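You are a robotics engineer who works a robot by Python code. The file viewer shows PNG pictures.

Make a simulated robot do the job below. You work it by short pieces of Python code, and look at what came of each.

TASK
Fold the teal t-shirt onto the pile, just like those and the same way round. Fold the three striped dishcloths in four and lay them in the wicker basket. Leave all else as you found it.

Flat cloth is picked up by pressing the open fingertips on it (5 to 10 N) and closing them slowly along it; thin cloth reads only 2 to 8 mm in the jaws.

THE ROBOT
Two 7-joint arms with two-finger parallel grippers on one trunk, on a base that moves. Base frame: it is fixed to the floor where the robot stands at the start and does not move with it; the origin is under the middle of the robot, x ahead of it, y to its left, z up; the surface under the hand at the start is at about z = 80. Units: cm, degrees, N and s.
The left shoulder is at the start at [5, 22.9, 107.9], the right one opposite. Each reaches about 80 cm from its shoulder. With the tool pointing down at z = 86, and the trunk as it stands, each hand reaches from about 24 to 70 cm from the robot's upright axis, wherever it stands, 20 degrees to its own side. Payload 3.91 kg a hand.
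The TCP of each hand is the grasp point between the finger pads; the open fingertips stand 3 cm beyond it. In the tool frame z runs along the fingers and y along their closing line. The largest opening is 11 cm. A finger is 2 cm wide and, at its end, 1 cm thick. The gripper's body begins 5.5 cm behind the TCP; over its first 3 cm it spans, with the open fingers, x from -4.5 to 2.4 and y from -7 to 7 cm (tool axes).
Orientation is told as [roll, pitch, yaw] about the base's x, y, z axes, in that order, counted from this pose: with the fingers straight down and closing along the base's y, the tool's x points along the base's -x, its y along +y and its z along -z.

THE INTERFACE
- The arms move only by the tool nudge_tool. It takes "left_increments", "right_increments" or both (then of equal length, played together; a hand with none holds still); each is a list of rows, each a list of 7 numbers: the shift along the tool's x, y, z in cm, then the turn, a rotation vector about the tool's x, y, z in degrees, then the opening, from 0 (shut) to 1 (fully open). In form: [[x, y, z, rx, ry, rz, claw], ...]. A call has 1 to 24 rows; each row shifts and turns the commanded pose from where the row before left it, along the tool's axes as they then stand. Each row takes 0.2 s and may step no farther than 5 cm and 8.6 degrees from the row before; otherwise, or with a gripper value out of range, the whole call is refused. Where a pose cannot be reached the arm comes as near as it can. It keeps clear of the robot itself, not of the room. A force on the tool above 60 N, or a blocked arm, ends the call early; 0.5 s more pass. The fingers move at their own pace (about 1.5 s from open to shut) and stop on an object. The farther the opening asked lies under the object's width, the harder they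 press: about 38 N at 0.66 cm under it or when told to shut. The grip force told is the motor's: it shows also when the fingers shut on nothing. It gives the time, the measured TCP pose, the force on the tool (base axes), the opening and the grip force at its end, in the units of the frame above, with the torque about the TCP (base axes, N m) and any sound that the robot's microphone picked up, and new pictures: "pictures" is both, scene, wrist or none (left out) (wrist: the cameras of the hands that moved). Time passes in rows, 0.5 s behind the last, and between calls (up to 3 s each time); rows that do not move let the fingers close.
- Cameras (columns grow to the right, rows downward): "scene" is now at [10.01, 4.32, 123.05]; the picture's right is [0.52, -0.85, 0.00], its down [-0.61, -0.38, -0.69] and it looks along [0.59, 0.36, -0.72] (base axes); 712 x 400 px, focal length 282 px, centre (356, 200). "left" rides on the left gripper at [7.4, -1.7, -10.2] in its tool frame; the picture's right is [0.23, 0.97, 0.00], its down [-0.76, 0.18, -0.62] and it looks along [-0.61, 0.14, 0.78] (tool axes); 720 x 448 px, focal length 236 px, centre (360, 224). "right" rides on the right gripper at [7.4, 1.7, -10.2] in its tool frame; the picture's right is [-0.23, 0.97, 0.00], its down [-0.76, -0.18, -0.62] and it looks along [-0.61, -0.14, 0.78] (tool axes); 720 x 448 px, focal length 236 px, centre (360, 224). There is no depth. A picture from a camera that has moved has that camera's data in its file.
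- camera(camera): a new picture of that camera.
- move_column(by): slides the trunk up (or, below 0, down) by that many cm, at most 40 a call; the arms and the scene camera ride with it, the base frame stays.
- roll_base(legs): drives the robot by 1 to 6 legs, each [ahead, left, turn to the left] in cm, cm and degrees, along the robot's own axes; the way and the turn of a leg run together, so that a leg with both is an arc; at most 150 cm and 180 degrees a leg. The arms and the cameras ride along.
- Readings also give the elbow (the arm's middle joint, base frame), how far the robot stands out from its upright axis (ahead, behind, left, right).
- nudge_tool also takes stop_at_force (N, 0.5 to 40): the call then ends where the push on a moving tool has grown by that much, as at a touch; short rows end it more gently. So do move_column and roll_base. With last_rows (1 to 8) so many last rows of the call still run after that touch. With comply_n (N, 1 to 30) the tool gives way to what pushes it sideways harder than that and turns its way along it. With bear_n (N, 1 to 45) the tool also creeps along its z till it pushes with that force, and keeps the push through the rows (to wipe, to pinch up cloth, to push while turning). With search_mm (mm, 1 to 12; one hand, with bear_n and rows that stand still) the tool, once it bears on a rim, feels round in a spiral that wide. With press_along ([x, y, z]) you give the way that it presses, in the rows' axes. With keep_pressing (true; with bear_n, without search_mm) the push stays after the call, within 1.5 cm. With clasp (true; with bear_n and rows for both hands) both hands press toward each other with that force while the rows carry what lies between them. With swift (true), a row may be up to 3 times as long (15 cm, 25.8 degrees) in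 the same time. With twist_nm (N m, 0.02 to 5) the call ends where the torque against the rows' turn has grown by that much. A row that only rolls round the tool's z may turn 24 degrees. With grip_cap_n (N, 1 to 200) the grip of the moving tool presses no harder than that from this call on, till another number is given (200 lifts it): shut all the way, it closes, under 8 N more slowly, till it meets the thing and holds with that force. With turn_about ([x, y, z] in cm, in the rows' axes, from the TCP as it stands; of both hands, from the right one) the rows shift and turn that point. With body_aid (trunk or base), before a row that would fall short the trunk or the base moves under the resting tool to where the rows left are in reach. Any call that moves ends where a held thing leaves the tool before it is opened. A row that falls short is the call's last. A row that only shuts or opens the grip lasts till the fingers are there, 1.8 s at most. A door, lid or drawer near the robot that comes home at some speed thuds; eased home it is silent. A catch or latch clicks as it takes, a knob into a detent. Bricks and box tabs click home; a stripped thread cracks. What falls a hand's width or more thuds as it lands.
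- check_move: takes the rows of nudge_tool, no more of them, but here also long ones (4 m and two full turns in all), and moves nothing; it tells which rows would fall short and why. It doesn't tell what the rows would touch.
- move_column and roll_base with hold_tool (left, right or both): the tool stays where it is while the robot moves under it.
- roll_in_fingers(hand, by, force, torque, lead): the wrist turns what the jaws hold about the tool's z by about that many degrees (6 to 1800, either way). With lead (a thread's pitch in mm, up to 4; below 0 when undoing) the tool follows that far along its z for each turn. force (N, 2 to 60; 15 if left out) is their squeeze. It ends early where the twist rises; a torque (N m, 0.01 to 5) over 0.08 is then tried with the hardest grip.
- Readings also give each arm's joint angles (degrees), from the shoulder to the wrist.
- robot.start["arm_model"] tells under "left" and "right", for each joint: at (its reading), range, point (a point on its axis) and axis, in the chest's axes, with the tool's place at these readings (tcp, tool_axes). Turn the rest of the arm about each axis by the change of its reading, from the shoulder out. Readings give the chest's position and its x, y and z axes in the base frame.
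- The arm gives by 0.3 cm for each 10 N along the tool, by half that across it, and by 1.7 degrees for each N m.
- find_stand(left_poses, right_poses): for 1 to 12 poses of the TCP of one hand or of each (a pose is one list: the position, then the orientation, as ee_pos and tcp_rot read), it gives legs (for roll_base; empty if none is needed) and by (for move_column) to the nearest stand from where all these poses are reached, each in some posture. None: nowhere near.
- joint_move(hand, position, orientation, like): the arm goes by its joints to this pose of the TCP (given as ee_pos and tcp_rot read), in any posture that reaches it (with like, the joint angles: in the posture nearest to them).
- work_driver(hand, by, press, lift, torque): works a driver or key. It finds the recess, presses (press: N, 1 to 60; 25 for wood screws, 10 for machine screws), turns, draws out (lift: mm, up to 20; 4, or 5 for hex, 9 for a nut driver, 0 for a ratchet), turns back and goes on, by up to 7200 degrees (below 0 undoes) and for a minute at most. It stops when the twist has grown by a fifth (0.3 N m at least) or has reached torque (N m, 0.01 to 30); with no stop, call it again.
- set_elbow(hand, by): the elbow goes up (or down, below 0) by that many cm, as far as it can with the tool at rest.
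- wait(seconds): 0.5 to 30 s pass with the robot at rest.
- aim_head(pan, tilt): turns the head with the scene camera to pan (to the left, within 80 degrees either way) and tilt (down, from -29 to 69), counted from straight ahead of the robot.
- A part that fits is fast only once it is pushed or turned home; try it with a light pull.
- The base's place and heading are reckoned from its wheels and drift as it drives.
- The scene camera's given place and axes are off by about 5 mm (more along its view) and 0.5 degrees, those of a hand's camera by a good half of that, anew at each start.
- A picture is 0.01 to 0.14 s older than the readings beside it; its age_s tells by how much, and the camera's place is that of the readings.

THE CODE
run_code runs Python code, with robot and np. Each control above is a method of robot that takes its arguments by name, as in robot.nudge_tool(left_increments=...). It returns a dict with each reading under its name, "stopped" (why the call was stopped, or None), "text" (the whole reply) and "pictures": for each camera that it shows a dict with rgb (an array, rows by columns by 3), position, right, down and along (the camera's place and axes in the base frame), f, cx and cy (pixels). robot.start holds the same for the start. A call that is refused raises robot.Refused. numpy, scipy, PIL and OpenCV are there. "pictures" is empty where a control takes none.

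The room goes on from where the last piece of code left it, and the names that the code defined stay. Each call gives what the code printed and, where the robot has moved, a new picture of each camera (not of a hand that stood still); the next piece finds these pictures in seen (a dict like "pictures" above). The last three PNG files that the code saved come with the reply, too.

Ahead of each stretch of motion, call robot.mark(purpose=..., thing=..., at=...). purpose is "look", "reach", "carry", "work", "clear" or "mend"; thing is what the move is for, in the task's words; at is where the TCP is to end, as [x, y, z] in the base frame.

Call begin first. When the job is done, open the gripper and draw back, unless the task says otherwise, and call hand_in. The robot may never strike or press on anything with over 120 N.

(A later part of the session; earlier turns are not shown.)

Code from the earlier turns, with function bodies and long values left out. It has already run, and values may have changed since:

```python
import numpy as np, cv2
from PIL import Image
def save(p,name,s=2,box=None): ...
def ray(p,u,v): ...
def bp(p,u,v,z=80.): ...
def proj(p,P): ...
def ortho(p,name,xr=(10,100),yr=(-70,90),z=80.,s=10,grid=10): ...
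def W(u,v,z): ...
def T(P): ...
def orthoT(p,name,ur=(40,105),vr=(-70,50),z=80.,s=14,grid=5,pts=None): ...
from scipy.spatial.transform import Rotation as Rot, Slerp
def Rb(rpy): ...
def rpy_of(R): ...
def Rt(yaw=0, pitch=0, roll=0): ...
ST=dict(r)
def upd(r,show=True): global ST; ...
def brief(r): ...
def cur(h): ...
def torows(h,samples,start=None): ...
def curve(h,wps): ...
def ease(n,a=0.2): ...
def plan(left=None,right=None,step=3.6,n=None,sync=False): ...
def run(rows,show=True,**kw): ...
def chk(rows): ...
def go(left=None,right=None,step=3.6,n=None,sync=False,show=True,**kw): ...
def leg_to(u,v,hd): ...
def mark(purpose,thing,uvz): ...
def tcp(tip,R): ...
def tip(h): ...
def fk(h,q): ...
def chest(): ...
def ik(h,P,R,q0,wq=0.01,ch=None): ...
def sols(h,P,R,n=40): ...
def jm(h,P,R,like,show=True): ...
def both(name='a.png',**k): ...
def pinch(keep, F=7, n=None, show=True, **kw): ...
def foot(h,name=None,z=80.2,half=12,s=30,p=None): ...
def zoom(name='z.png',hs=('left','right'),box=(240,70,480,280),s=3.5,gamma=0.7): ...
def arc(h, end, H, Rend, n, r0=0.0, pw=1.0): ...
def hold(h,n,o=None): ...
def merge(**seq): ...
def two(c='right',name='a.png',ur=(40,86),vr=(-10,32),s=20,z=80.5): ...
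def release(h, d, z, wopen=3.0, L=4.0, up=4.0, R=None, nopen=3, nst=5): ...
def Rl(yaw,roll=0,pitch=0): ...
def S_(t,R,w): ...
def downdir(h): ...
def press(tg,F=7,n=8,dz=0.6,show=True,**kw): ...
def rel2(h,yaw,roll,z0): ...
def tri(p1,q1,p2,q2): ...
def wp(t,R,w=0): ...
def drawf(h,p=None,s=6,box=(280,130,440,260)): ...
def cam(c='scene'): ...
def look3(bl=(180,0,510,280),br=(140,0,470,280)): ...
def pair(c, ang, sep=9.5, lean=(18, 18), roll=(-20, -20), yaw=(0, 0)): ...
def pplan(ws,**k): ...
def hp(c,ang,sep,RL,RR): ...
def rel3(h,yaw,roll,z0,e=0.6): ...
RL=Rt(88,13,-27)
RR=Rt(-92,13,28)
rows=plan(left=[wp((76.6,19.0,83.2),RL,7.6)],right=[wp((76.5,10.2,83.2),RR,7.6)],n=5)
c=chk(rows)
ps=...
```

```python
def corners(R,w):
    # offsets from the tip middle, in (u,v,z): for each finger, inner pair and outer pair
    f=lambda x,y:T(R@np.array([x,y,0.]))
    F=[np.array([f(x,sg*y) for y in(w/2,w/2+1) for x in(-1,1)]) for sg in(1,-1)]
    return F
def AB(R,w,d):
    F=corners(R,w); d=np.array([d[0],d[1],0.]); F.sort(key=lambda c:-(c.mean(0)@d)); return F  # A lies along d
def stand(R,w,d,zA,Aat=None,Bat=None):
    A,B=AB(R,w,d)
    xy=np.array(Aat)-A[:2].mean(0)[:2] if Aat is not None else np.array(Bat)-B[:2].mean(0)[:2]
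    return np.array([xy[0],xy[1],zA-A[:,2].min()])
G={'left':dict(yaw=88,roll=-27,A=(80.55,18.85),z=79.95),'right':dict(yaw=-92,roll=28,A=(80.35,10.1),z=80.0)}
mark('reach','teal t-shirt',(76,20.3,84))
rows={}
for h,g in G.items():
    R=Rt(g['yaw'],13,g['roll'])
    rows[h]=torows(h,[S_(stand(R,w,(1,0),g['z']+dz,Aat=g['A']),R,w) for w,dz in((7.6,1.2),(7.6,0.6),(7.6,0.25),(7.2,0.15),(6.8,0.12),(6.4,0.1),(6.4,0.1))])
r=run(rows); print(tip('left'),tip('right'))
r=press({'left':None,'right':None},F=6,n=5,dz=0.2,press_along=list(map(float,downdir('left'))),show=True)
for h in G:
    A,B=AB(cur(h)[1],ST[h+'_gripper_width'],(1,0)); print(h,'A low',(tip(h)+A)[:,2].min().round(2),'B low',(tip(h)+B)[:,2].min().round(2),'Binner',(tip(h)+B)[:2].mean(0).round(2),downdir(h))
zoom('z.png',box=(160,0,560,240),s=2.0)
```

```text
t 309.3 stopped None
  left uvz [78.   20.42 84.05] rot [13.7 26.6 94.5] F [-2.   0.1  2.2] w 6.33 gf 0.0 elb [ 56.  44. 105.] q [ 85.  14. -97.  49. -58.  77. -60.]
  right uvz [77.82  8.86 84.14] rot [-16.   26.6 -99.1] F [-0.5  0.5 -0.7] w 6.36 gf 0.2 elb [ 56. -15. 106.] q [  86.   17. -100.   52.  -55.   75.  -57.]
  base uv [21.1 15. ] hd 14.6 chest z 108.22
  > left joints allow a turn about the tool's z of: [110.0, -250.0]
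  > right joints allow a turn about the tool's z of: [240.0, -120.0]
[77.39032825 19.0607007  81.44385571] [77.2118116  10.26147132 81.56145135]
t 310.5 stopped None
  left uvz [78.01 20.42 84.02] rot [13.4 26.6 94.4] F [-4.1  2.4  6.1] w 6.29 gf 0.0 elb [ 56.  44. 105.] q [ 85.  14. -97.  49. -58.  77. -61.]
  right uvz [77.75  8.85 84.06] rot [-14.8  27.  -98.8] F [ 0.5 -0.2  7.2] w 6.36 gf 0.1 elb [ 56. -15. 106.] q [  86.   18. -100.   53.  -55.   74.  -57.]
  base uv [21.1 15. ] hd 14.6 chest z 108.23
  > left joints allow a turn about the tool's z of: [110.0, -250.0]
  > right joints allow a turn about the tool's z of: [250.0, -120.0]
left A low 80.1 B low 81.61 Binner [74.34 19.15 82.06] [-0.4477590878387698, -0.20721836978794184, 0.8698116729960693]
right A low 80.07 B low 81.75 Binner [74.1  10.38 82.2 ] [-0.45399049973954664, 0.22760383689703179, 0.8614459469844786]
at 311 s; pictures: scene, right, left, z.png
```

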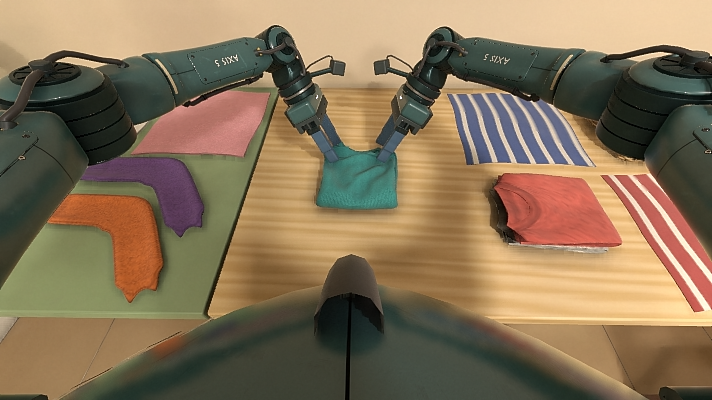

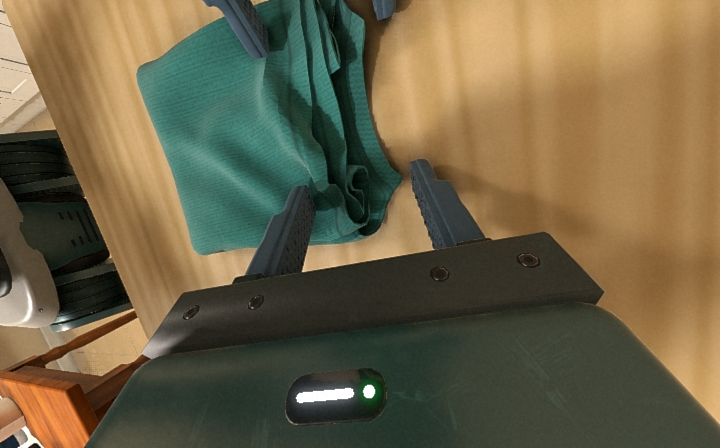

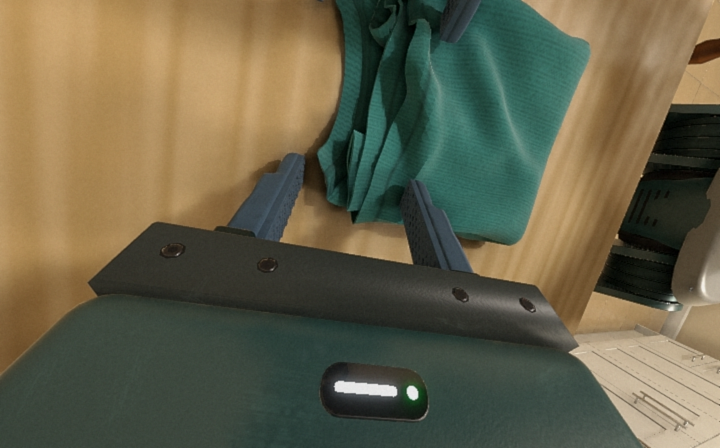

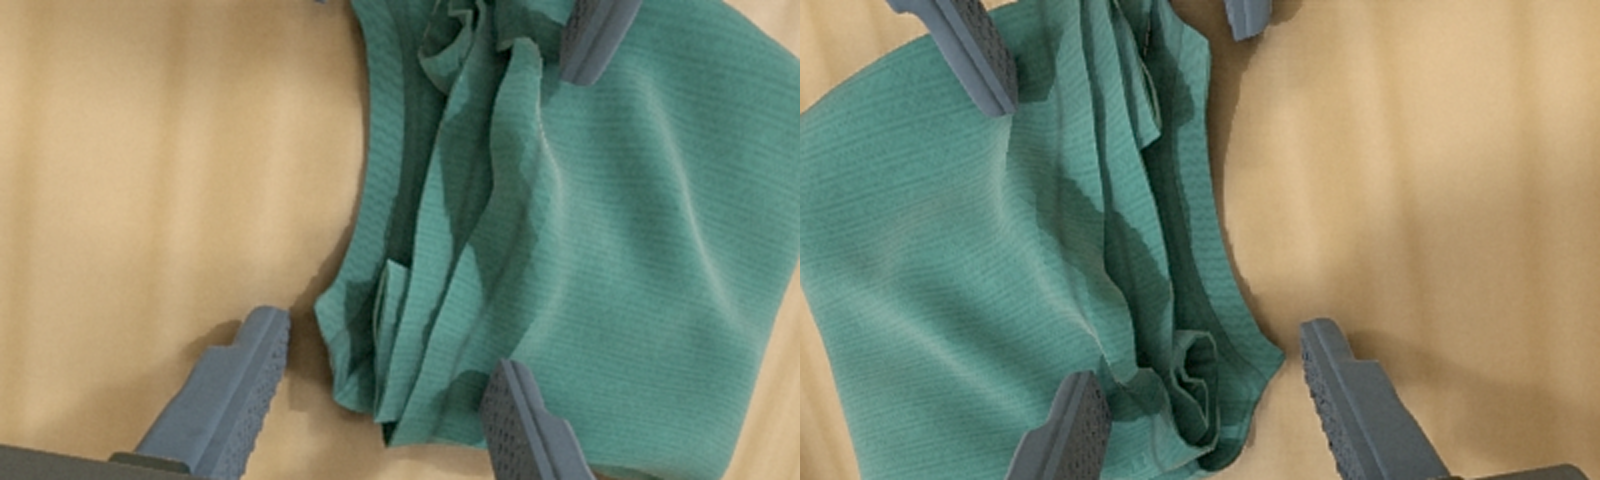

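```python
def contact(h):
    F=T(ST[h+'_force']); M=T(ST[h+'_torque'])*100; p=T(cur(h)[0]); t=tip(h)
    r0=np.cross(F,M)/(F@F); s=(t[2]-0.8-p[2]-r0[2])/F[2]; return (p+r0+s*F-t).round(1)
print(contact('left'),contact('right'))
from scipy.optimize import brentq
def scoop(h,g,ws,dh,pmax,Bat,zA):
    sm=[]
    for w in ws:
        def f(p):
            A,B=AB(Rt(g['yaw'],p,g['roll']),max(w,0.6),(1,0)); return B[:,2].min()-A[:,2].min()-dh
        p=pmax if f(pmax)<0 else brentq(f,0,pmax)
        R=Rt(g['yaw'],p,g['roll']); sm.append(S_(stand(R,max(w,0.6),(1,0),zA,Bat=Bat),R,w))
    return sm
rows={}; SM={}
ws=list(np.arange(5.95,0.3,-0.42))+[0,0,0]
for h,g in G.items():
    A,B=AB(cur(h)[1],ST[h+'_gripper_width'],(1,0)); g['B']=(tip(h)+B)[:2].mean(0)[:2]; g['zA']=(tip(h)+A)[:,2].min()
    SM[h]=scoop(h,g,ws,1.42,24,g['B'],g['zA']); rows[h]=torows(h,SM[h])
c=chk(rows); print(np.round(ws,2))
if 'every row' in c['text']:
    r=run({h:v[:8] for h,v in rows.items()},bear_n=6,press_along=[-0.45,0,0.89])
    for h in G:
        A,B=AB(cur(h)[1],ST[h+'_gripper_width'],(1,0)); print(h,'A low',(tip(h)+A)[:,2].min().round(2),'B low',(tip(h)+B)[:,2].min().round(2),'Binner',(tip(h)+B)[:2].mean(0).round(2),contact(h))
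    zoom('z.png',box=(200,0,520,240),s=2.5)
```

```text
[ 3.6  0.8 -0.8] [ 4.3 -1.6 -0.8]
rows 17 | every row is in reach
[5.95 5.53 5.11 4.69 4.27 3.85 3.43 3.01 2.59 2.17 1.75 1.33 0.91 0.49
 0.   0.   0.  ]
t 312.5 stopped None
  left uvz [77.06 20.52 83.87] rot [22.7 26.2 98.3] F [4.7 1.3 3.7] w 2.92 gf 1.6 elb [ 56.  42. 104.] q [ 84.  11. -96.  40. -54.  85. -62.]
  right uvz [76.61  8.82 83.86] rot [ -23.3   25.3 -102.4] F [4.2 0.1 3.7] w 2.89 gf 1.2 elb [ 56. -14. 105.] q [ 85.  16. -99.  48. -52.  81. -57.]
  base uv [21.1 15. ] hd 14.7 chest z 108.23
  > left joints allow a turn about the tool's z of: [110.0, -240.0]
  > right joints allow a turn about the tool's z of: [240.0, -120.0]
left A low 80.09 B low 81.45 Binner [74.72 19.19 81.89] [ 0.2  0.7 -0.8]
right A low 80.07 B low 81.46 Binner [74.35 10.27 81.89] [ 3.1 -2.2 -0.8]
at 313 s; pictures: scene, right, left, z.png
```

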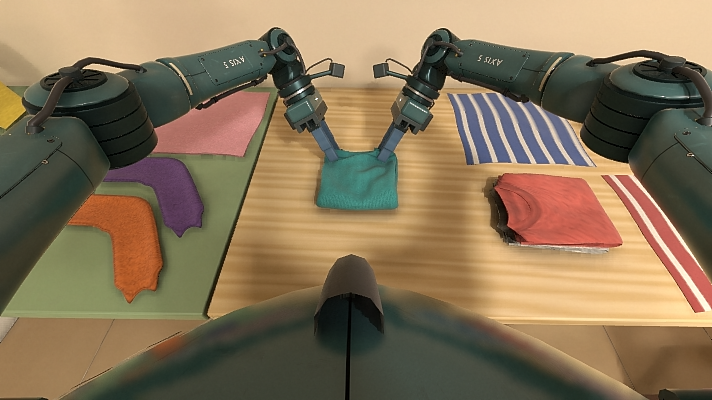

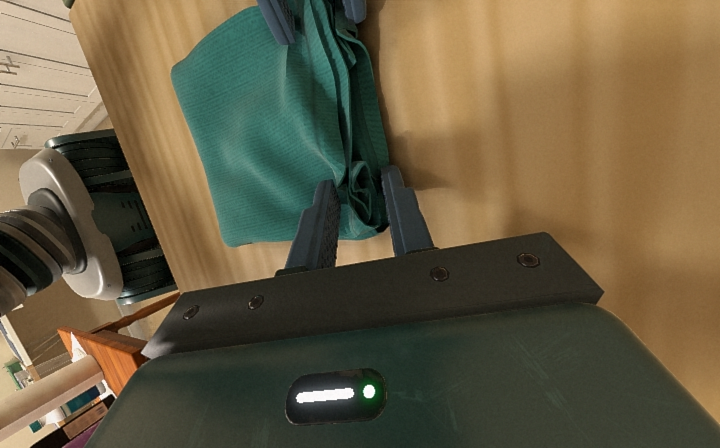

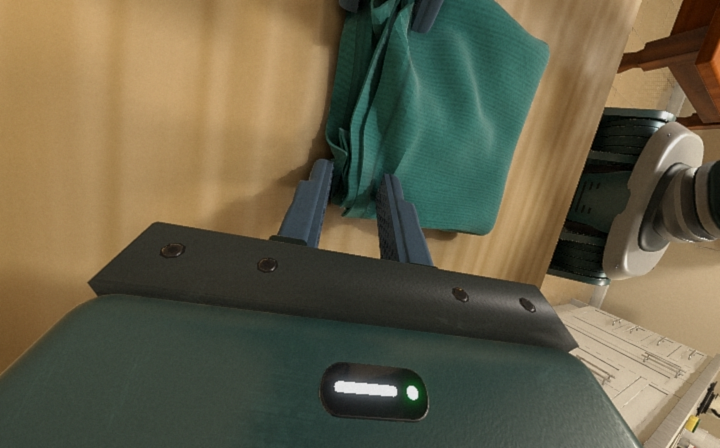

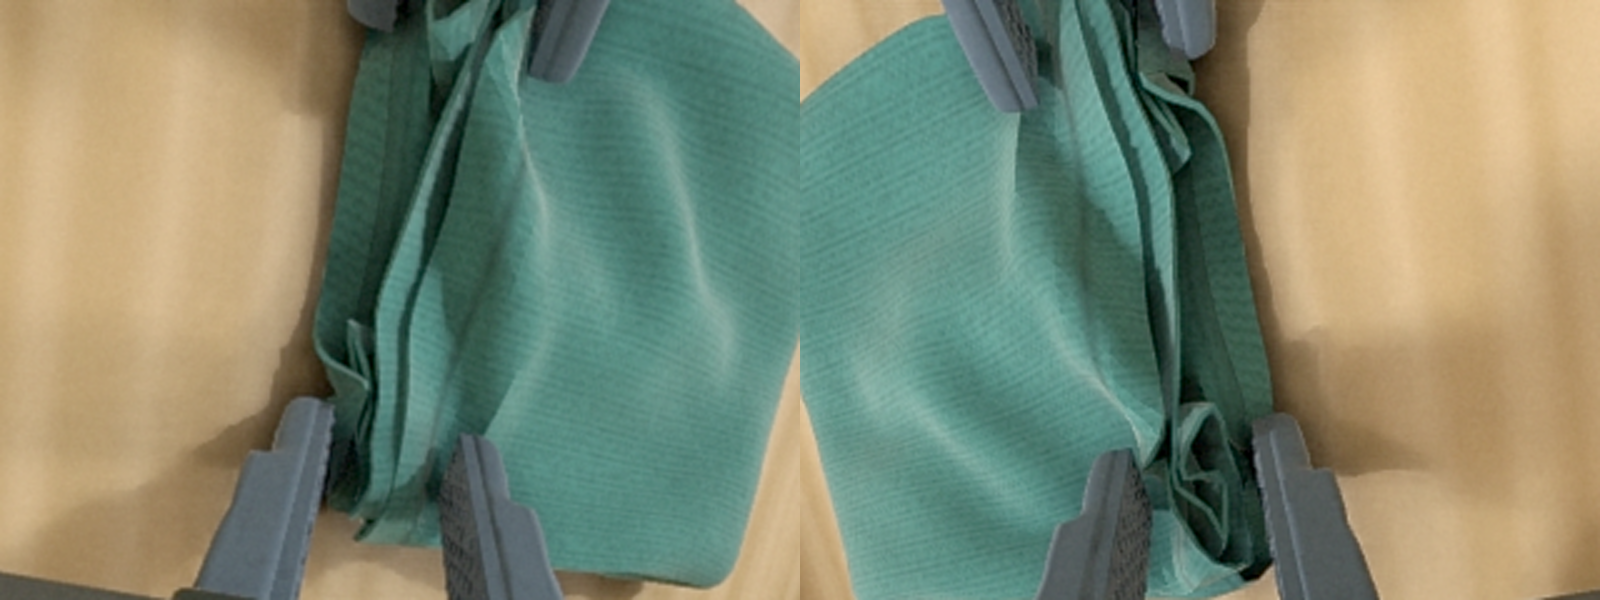

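```python
r=run({h:v[8:] for h,v in rows.items()},bear_n=6,press_along=[-0.45,0,0.89])
for h in G:
    A,B=AB(cur(h)[1],ST[h+'_gripper_width'],(1,0)); print(h,'A low',(tip(h)+A)[:,2].min().round(2),'B low',(tip(h)+B)[:,2].min().round(2),tip(h))
zoom('z.png',box=(220,0,500,240),s=2.9); save(cam(),'s.png',8,(295,110,425,230))
```

```text
t 319.3 stopped None
  left uvz [75.72 20.45 83.55] rot [26.1 25.8 99.6] F [ 1.5 -0.9  6. ] w 0.67 gf 19.1 elb [ 56.  43. 104.] q [ 83.  12. -96.  42. -54.  86. -60.]
  right uvz [75.38  8.98 83.57] rot [ -28.7   24.4 -104.4] F [1.5 1.7 5.8] w 0.74 gf 17.4 elb [ 56. -14. 105.] q [ 84.  15. -99.  46. -50.  85. -56.]
  base uv [21.1 15. ] hd 14.6 chest z 108.23
  > left joints allow a turn about the tool's z of: [110.0, -240.0]
  > right joints allow a turn about the tool's z of: [240.0, -120.0]
left A low 80.16 B low 80.82 [74.61061232 19.07376406 81.12446675]
right A low 80.16 B low 80.92 [74.25661416 10.39146002 81.17359196]
at 319 s; pictures: scene, right, left, z.png, s.png
```

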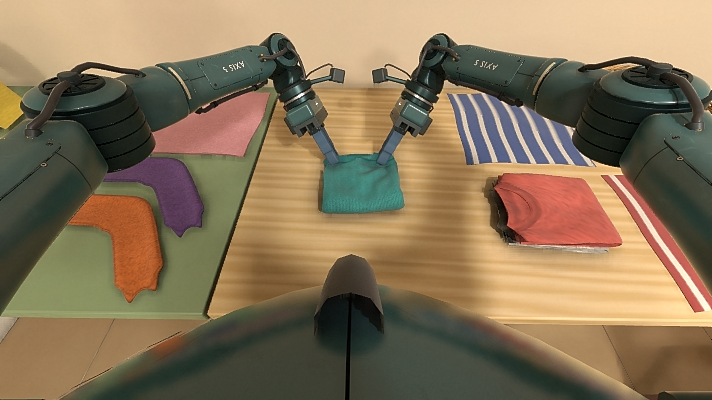

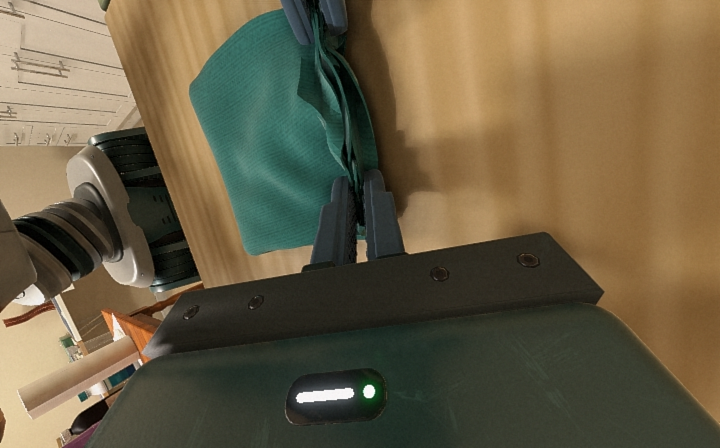

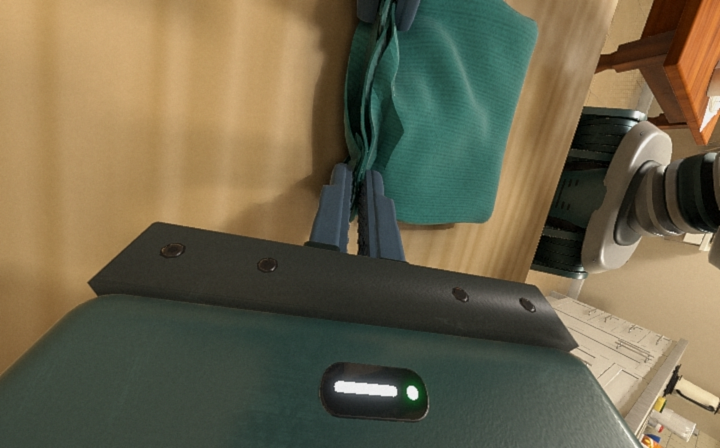

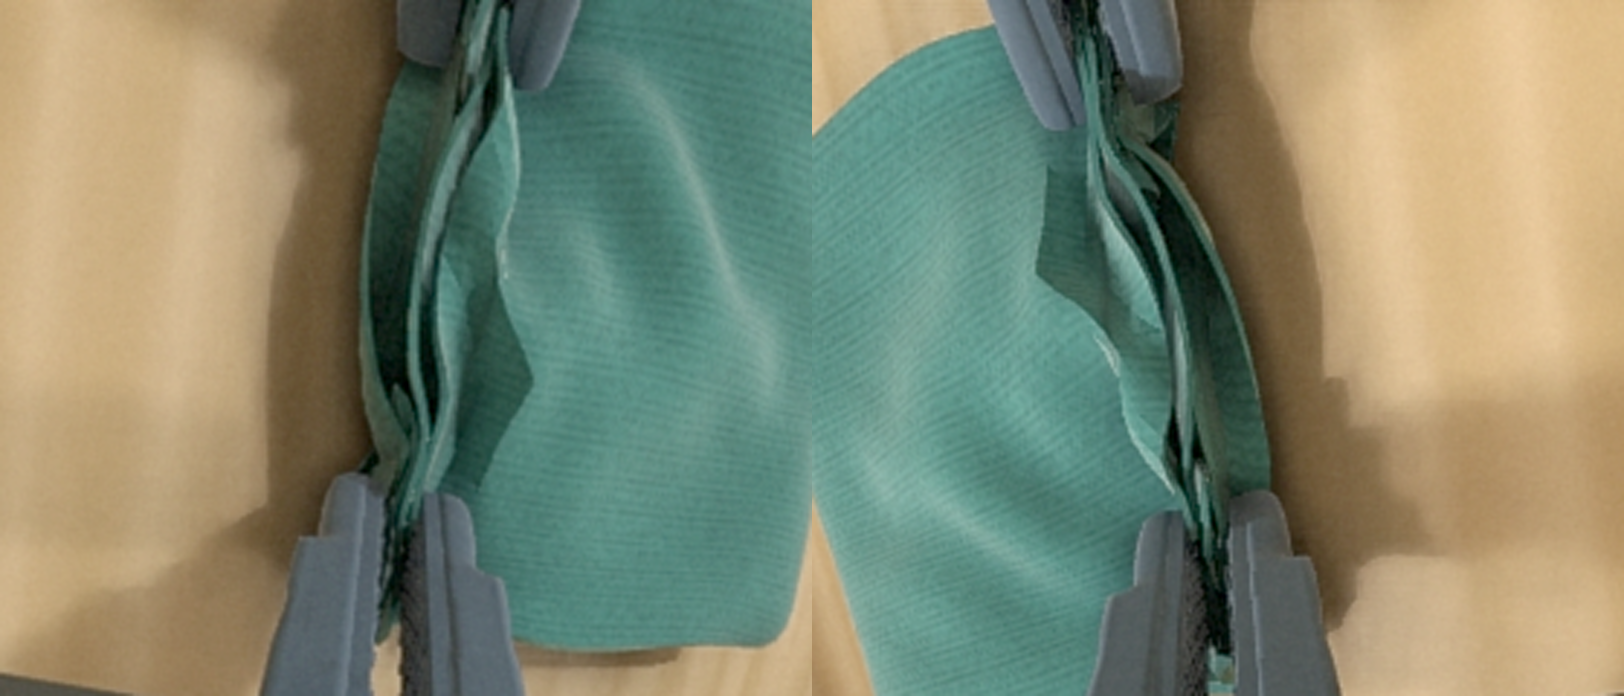

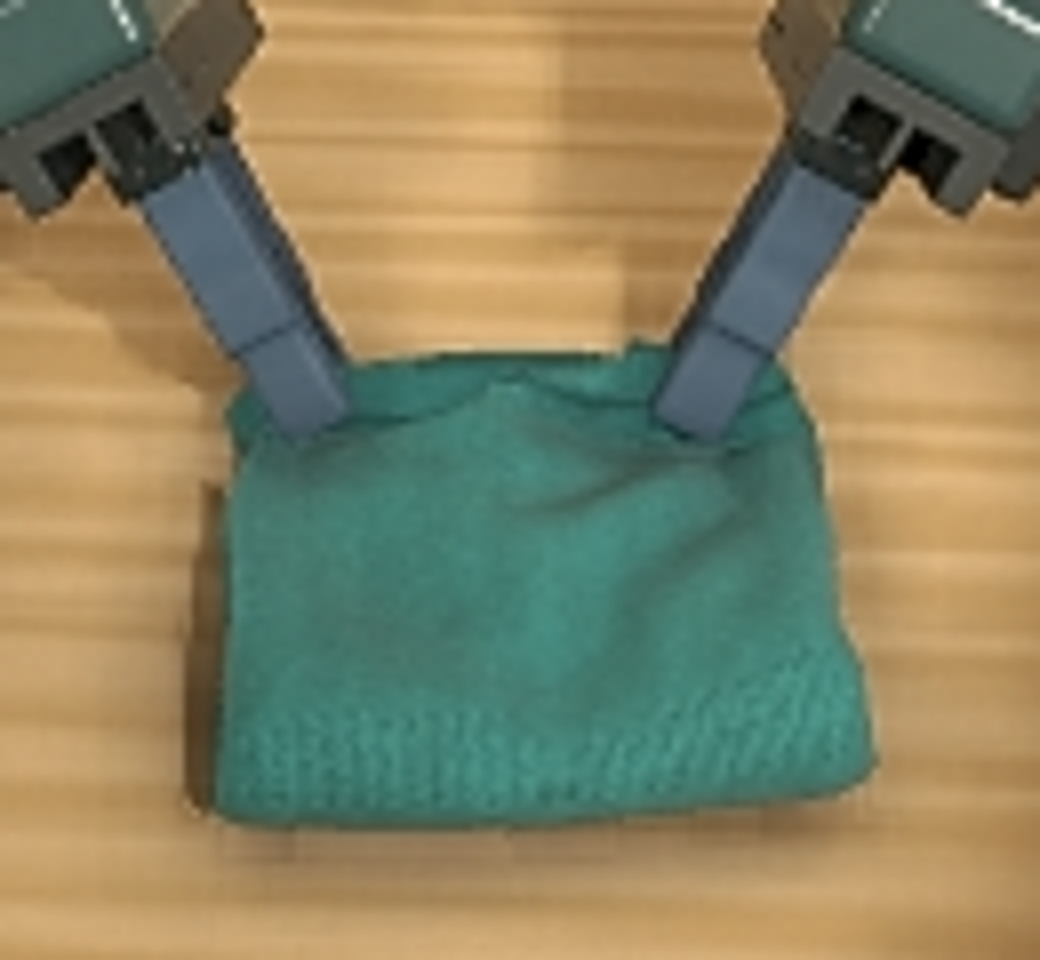

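```python
def pp(c,ang,p,sep=9.2,w=0,lean=(27,28)):
    # ang 0: left hand at +v; p: lean about the line between the hands (+ = fingers point to -u at ang 0)
    Q=Rot.from_euler('z',ang,degrees=True).as_matrix(); c=np.array(c,float); d=Q@np.array([0,sep/2,0])
    return wp(c+d+np.array([-0.3,-0.5,0]),Q@Rt(90,p,-lean[0]),w),wp(c-d,Q@Rt(-90,p,lean[1]),w)
ws=[pp((73.8,15,84),-3,22),pp((70,15,90),-3,12),pp((66,15,94.5),-5,4),pp((63,15,98.5),-15,0)]
rows=pplan(ws,step=2.4); c=chk(rows)
if 'every row' in c['text']:
    mark('carry','teal t-shirt',(63,19,101)); r=run(rows); print(tip('left'),tip('right'))
    save(cam(),'s.png',6,(270,50,440,230)); zoom('z.png',box=(200,0,520,240),s=2.5)
```

```text
rows 12 | every row is in reach
t 322.2 stopped None
  left uvz [ 64.27  20.19 100.91] rot [ 0.1 26.6 75.2] F [ 0.3 -0.2 -0.7] w 0.63 gf 17.0 elb [ 52.  54. 114.] q [104.  35. -90.  99. -60.  76. -42.]
  right uvz [ 61.47   9.23 100.8 ] rot [   0.    27.8 -104.7] F [ 0.2  0.3 -0.7] w 0.7 gf 16.0 elb [ 48. -27. 117.] q [114.  43. -99. 117. -70.  61.  -3.]
  base uv [21.1 15. ] hd 14.6 chest z 108.19
  > left joints allow a turn about the tool's z of: [130.0, -250.0]
  > right joints allow a turn about the tool's z of: [210.0, -170.0]
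[63.92553753 18.89314887 98.22754138] [61.82472436 10.5867734  98.14625707]
at 323 s; pictures: scene, right, left, s.png, z.png
```

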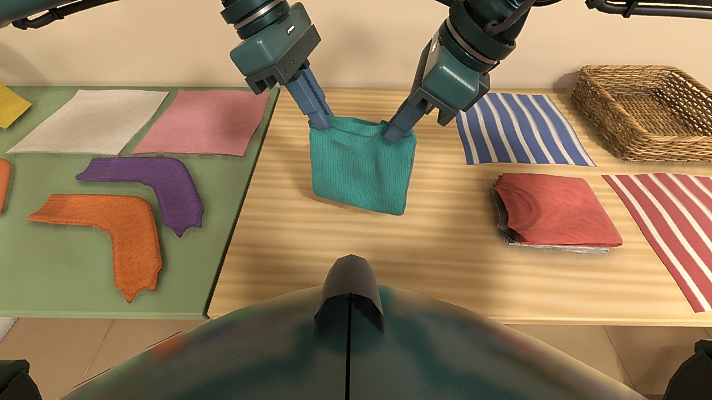

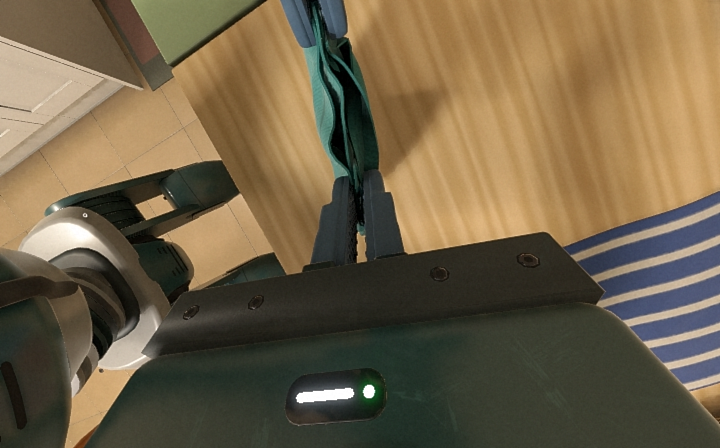

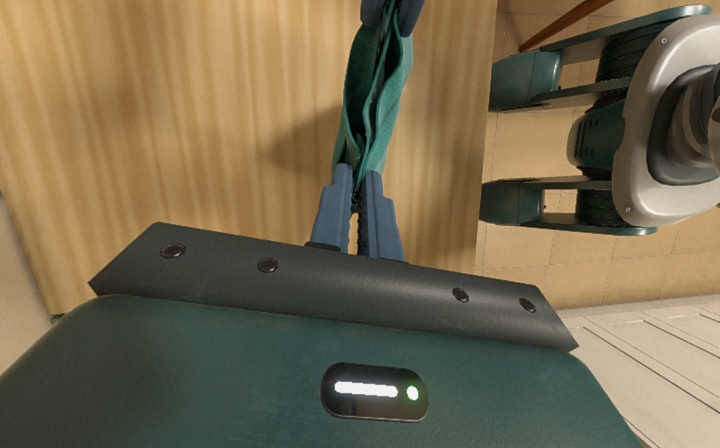

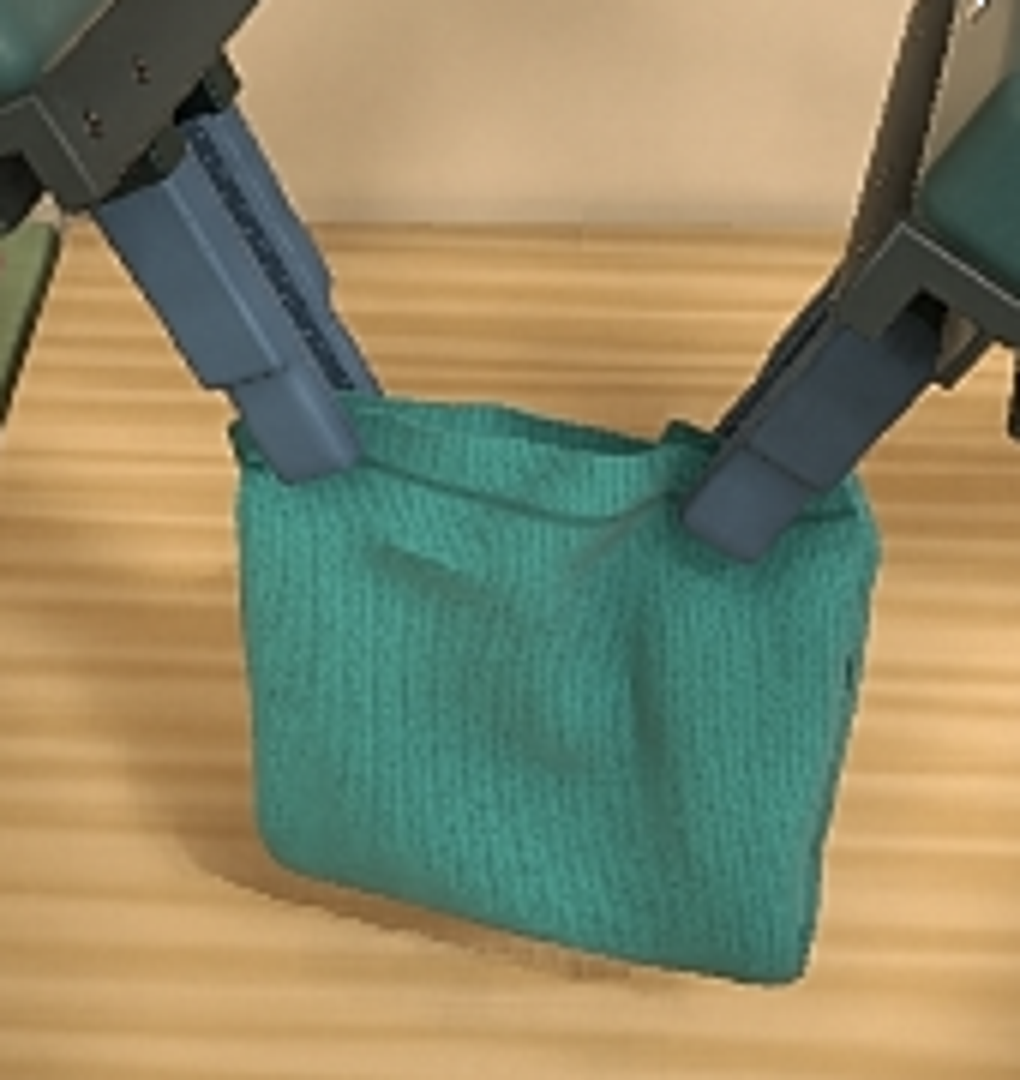

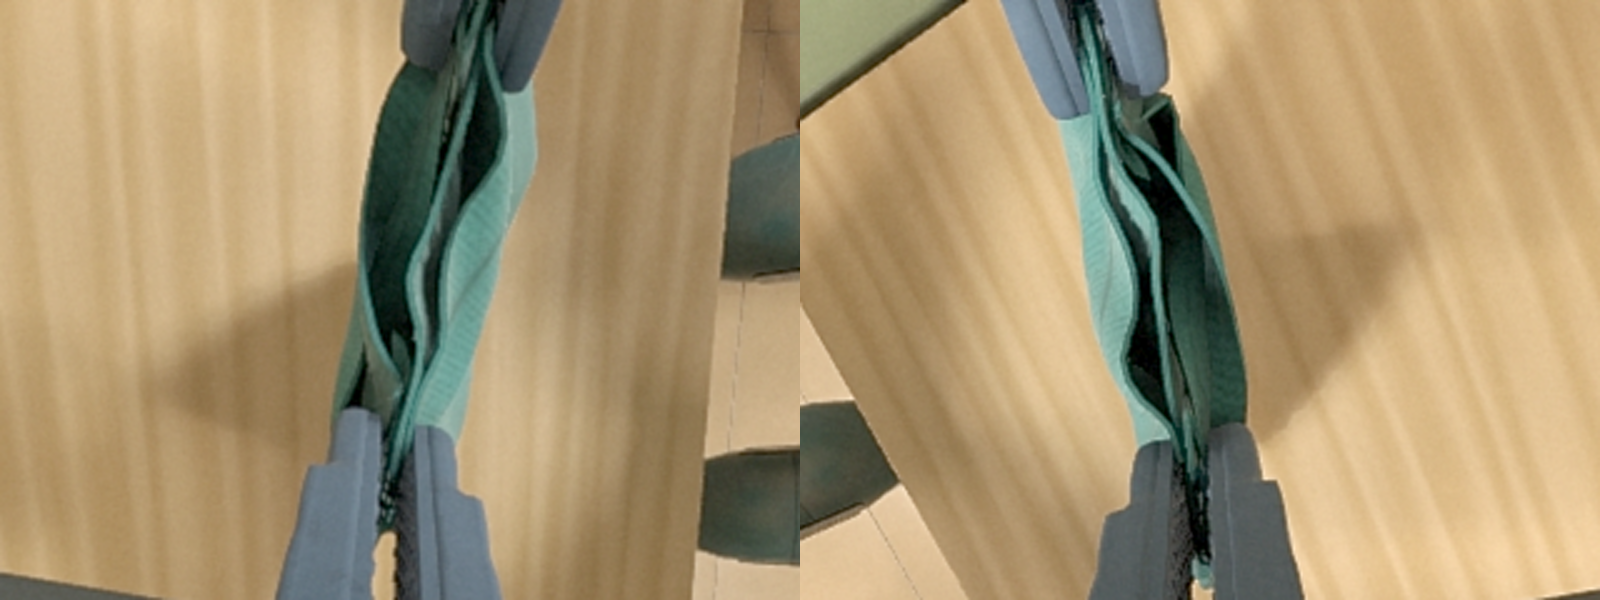

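```python
ps=cam(); tl,tr=tip('left')+[0.3,0.5,0],tip('right'); nrm=np.cross(tl-tr,[0,0,1]); nrm/=np.linalg.norm(nrm)
o=T(ps['position'])
for q in((316.7,195),(402.5,214.2),(360,206.5),(308.5,121),(416.5,140)):
    d=T(ray(ps,*q)); s=((tr-o)@nrm)/(d@nrm); P=o+s*d; print(P.round(1),'along',((P-(tl+tr)/2)@(tl-tr)/np.linalg.norm(tl-tr)).round(1))
def laypath(dv,uc=60.85,pe=-45):
    return [pp((uc,-28.3+dv,97.3),-90,-12),pp((uc,-25+dv,96.2),-90,-18),pp((uc,-19.5+dv,93),-90,-30),pp((uc,-16+dv,89),-90,-40),pp((uc,-14.6+dv,86),-90,pe)]
for dv in(28,30,32,34):
    ws=[pp((62,8+(dv-30)/2,99),-55,-5),pp((60.85,-28.5+dv,99),-90,-12)]+laypath(dv)+[pp((60.85,-7.5+dv,86.5),-90,-45,w=2.5)]
    rows=pplan(ws,n=24); print(dv,len(rows['left'])); chk(rows)
```

```text
[65.1 22.7 81.3] along 7.8
[60.8  6.9 81.2] along -8.5
[62.9 14.5 80.7] along -0.6
[64.9 22.  98.1] along 7.2
[60.9  7.3 98.1] along -8.0
28 24
rows 24 | left hand would fall short: row 14 (row 14: joint 2 at its end (1 is at the shoulder); short by 0.4 cm and 2.0 degrees; another posture of the arm reaches the last pose; with body_aid the robot looks for a place from which the rows are in reach)
right hand would fall short: row 24 (row 24: joint 2, 6 at its end (1 is at the shoulder); short by 1.3 cm and 0.0 degrees; no clear posture reaches the last pose from here; it does with the base 7.1 cm ahead and 7.1 to the left; it does with the tool turned by [12.0, 8.0, 5.0] degrees about the base axes; with body_aid the robot looks for a place from which the rows are in reach)
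30 24
rows 24 | right hand would fall short: row 23, 24 (row 23: joint 2, 6 at its end (1 is at the shoulder); short by 2.1 cm and 0.0 degrees; no clear posture reaches the last pose from here; it does with the base 7.1 cm ahead and 7.1 to the left; it does with the tool turned by [12.0, 8.0, 5.0] degrees about the base axes; with body_aid the robot looks for a place from which the rows are in reach)
32 24
rows 24 | right hand would fall short: row 22, 23, 24 (row 22: joint 2, 6 at its end (1 is at the shoulder); short by 2.2 cm and 0.0 degrees; no clear posture reaches the last pose from here; it does with the base 0.0 cm ahead and 10.0 to the left; it does with the tool turned by [12.0, 8.0, 5.0] degrees about the base axes; with body_aid the robot looks for a place from which the rows are in reach)
34 24
rows 24 | right hand would fall short: row 21, 22, 23, 24 (row 21: joint 2, 6 at its end (1 is at the shoulder); short by 1.4 cm and 1.0 degrees; no clear posture reaches the last pose from here; it does with the base 0.0 cm ahead and 10.0 to the left; it does with the tool turned by [23.0, 16.0, 10.0] degrees about the base axes; with body_aid the robot looks for a place from which the rows are in reach)
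at 323 s; pictures: scene
```

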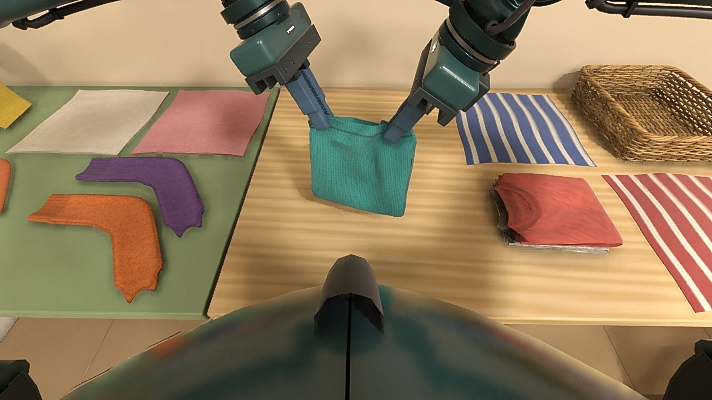

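```python
def laypath(dv,uc=60.85,L=15.3,v0=-27.6,p0=-22,pe=-38):
    out=[]
    for a,k in((94,0.965),(72,0.98),(50,0.96),(28,0.98)):
        out.append(pp((uc,v0+dv+k*L*np.cos(np.radians(a)),84.3+k*L*np.sin(np.radians(a))),-90,p0+(pe-p0)*(94-a)/90))
    out.append(pp((uc,v0+dv+L+0.2,86),-90,pe)); return out
for dv in(26,27.5,29):
    ws=[pp((62,8+(dv-30)/2,101),-55,-10),pp((60.85,-28.7+dv,101.5),-90,-22)]+laypath(dv)+[pp((60.85,-8.3+dv,86.8),-90,-36,w=2.5)]
    rows=pplan(ws,n=24); print(dv,len(rows['left'])); chk(rows)
```

```text
26 24
rows 24 | every row is in reach
27.5 24
rows 24 | every row is in reach
29 24
rows 24 | every row is in reach
at 323 s; pictures: scene
```

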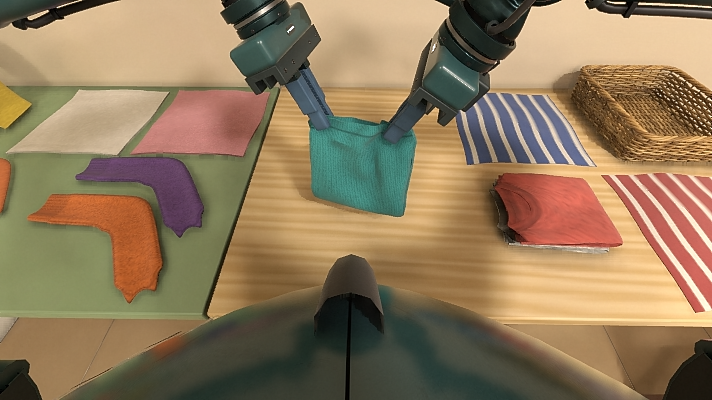

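```python
rows=pplan([pp((62,7,101),-55,-10),pp((60.85,-1.2,102.3),-90,-22)],step=3.0)
mark('carry','teal t-shirt',(64,-28,105)); r=run(rows,False)
ps=cam(); save(ps,'s0.png',5,(340,40,560,260)); print(tip('left'),tip('right'))
for zz in (0,): 
    o=T(ps['position']); print(o)
```

```text
[ 65.16663351  -1.68580063 102.36185002] [ 56.19031457  -1.18142368 102.24444884]
[ 31.67769811  15.15668968 122.54      ]
at 327 s; pictures: scene, right, left, s0.png
```

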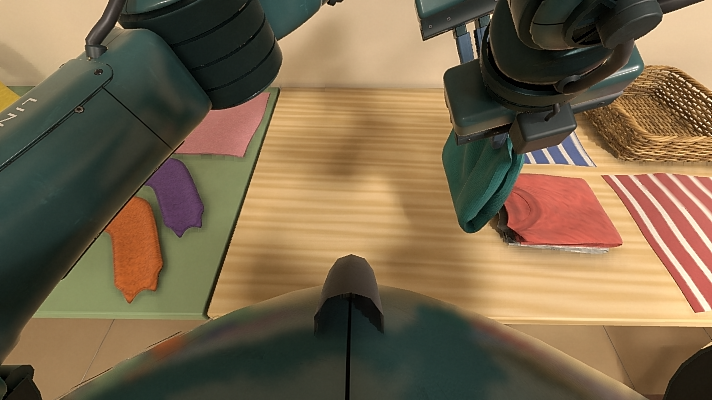

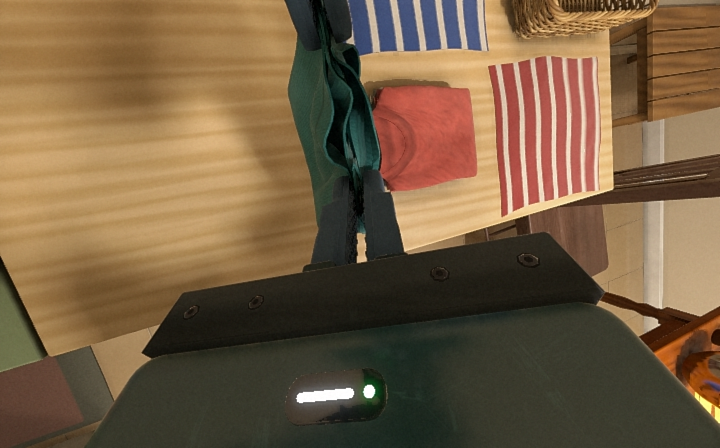

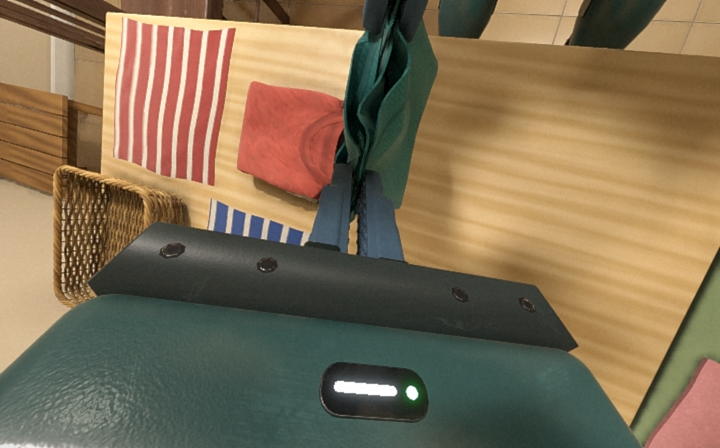

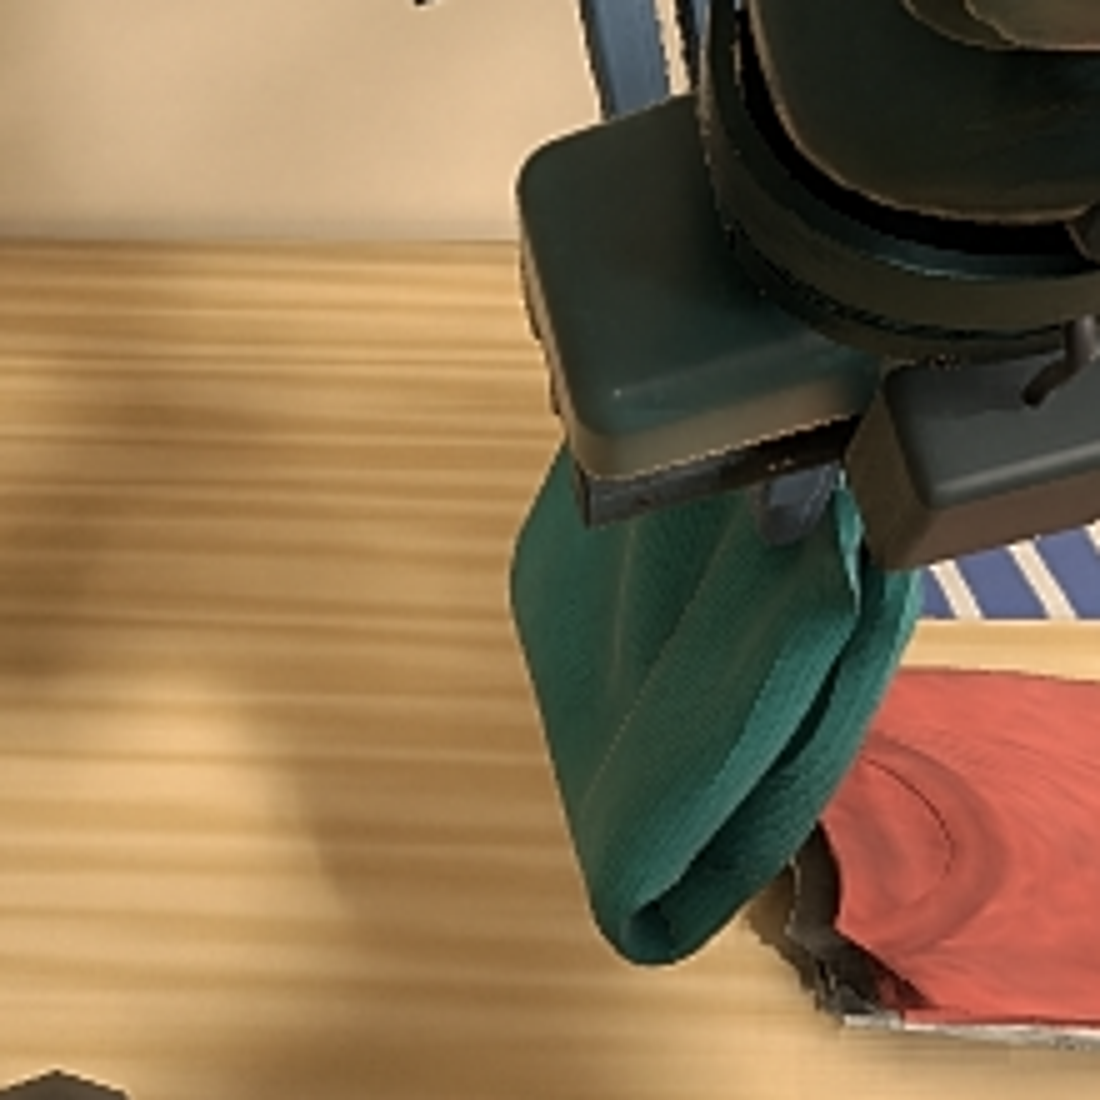

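```python
pl,pr=cam('left'),cam('right')
d=T(ray(ps,470,233)); o=T(ps['position']); P=o+d*(52.8-o[0])/d[0]; print('near bottom',P.round(1))
print(tri(pl,(438,64),ps,(460,226)), tri(pr,(288,95),ps,(442,157)), tri(pl,(402,206),pr,(288,95)))
if P[2]>85.3:
    r=upd(robot.roll_base(legs=[leg_to(21.0,-12.5,14)]))
    ps,pl,pr=cam(),cam('left'),cam('right')
    Image.fromarray(np.hstack([orthoT(p,None,ur=(46,76),vr=(-34,-4),s=17,z=83.5,grid=2) for p in(ps,pl,pr)])).save('o.png')
```

```text
near bottom [52.8 -1.  88. ]
(array([52.5,  1. , 90.3]), 0.2) (array([67.1,  0.9, 89.4]), 0.48) (array([67.2,  0.9, 89.5]), 0.33)
t 330.9 stopped None
  left uvz [ 66.02 -28.63 104.84] rot [-24.7  25.1 -11.7] F [ 0.6 -0.2 -1.3] w 0.63 gf 16.2 elb [ 54.  -2. 114.] q [ 101.  -20.  -78.   28.  -57.  104. -129.]
  right uvz [ 54.35 -27.98 104.71] rot [  24.5   26.  -169.7] F [ 1.2 -0.3  1.6] w 0.7 gf 15.7 elb [ 43. -50. 129.] q [ 142.   32. -110.  135.  -79.   91.   88.]
  base uv [ 20.8 -12.2] hd 13.4 chest z 108.25
at 331 s; pictures: scene, right, left, o.png
```

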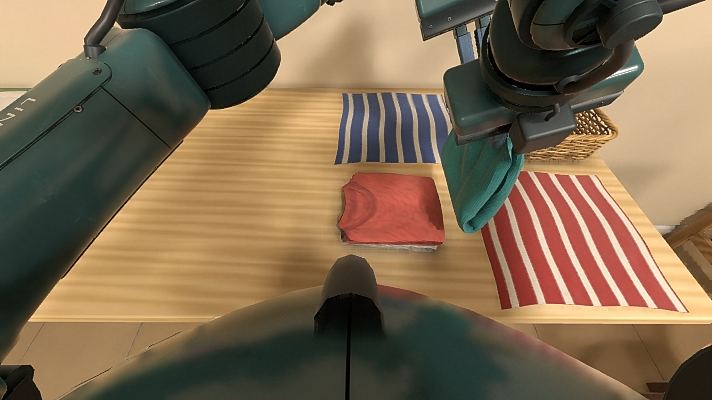

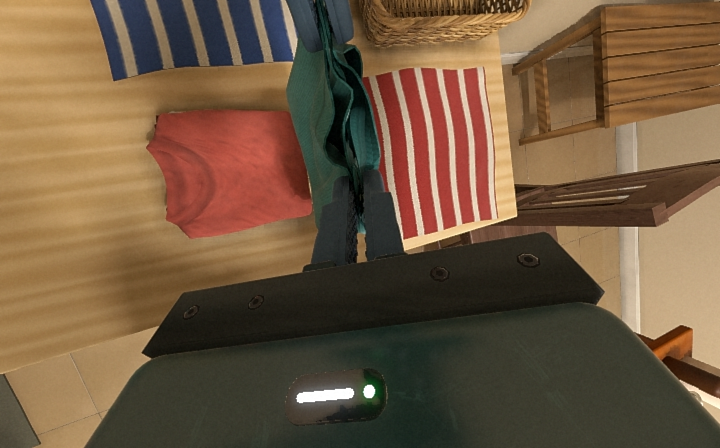

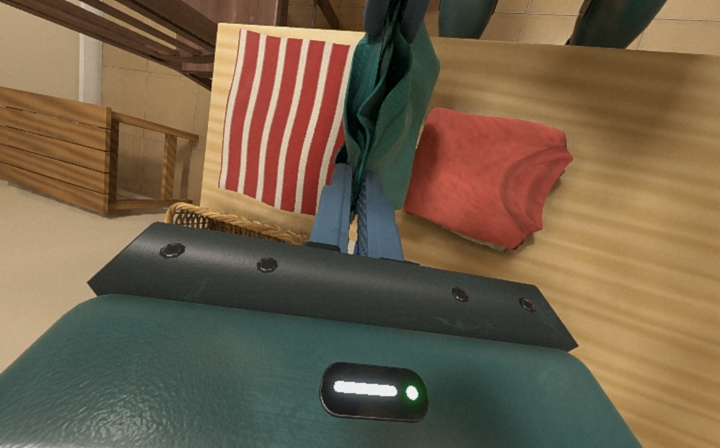

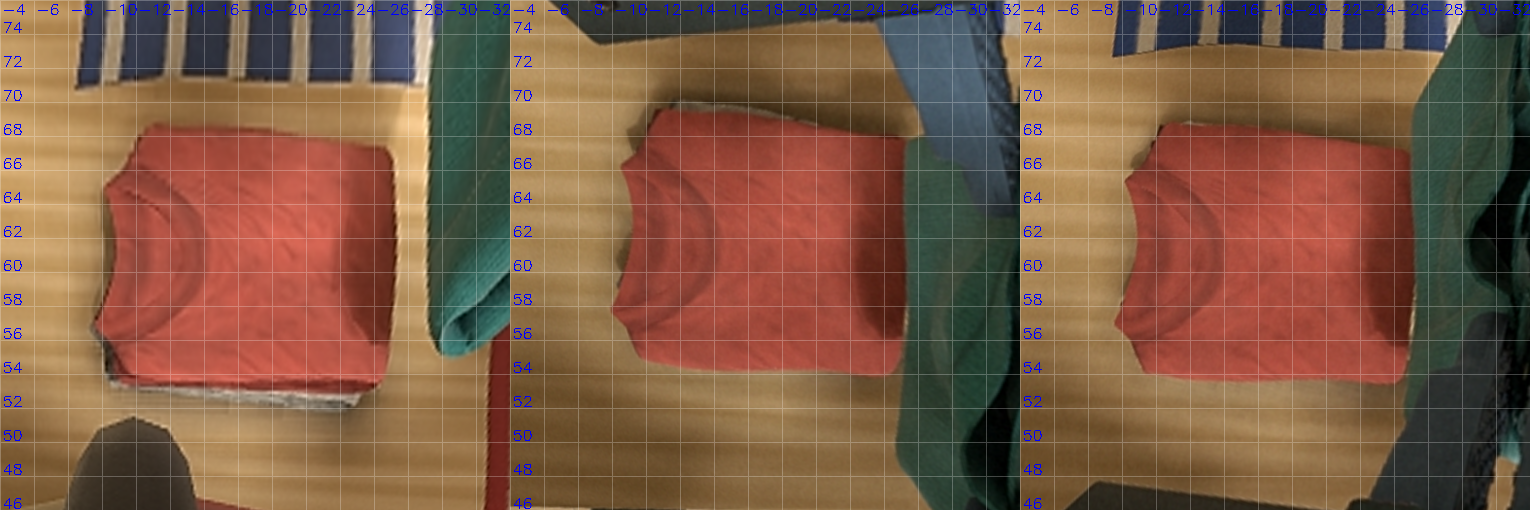

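```python
ws=[pp((61.3,-27.5,98.3),-92,-22),pp((61.5,-23,97.0),-92,-25),pp((61.75,-18,94.0),-92,-29),pp((61.95,-14.6,90.3),-92,-34),pp((62.05,-13.1,87.2),-92,-38)]
rows=pplan(ws,n=14); c=chk(rows)
if 'every row' in c['text']:
    mark('carry','teal t-shirt',(66,-11.5,88.5)); r=run(rows); print(tip('left'),tip('right'))
    ps,pl,pr=cam(),cam('left'),cam('right')
    Image.fromarray(np.hstack([orthoT(p,None,ur=(46,76),vr=(-34,-4),s=17,z=85,grid=2) for p in(ps,pl,pr)])).save('o.png'); zoom('z.png',box=(180,0,540,240),s=2.2)
```

```text
rows 14 | every row is in reach
t 336.4 stopped None
  left uvz [ 67.75 -12.26  89.33] rot [-41.1  20.7 -19.1] F [ 0.3  0.1 -1.2] w 0.63 gf 17.0 elb [ 55.  19. 101.] q [  76.   19.  -76.   69.  -61.   88. -143.]
  right uvz [ 56.06 -11.28  89.27] rot [  41.1   21.6 -163.9] F [ 1.4 -0.3  2.2] w 0.7 gf 15.4 elb [ 52. -25. 120.] q [ 116.  -17. -118.  102.  -84.   95.  102.]
  base uv [ 20.8 -12.3] hd 13.4 chest z 108.21
  > left joints allow a turn about the tool's z of: [30.0, -350.0]
  > right joints allow a turn about the tool's z of: [70.0, -270.0]
[ 66.34512492 -13.86548561  87.21525087] [ 57.40360198 -12.9403956   87.16806343]
at 337 s; pictures: scene, right, left, o.png, z.png
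```

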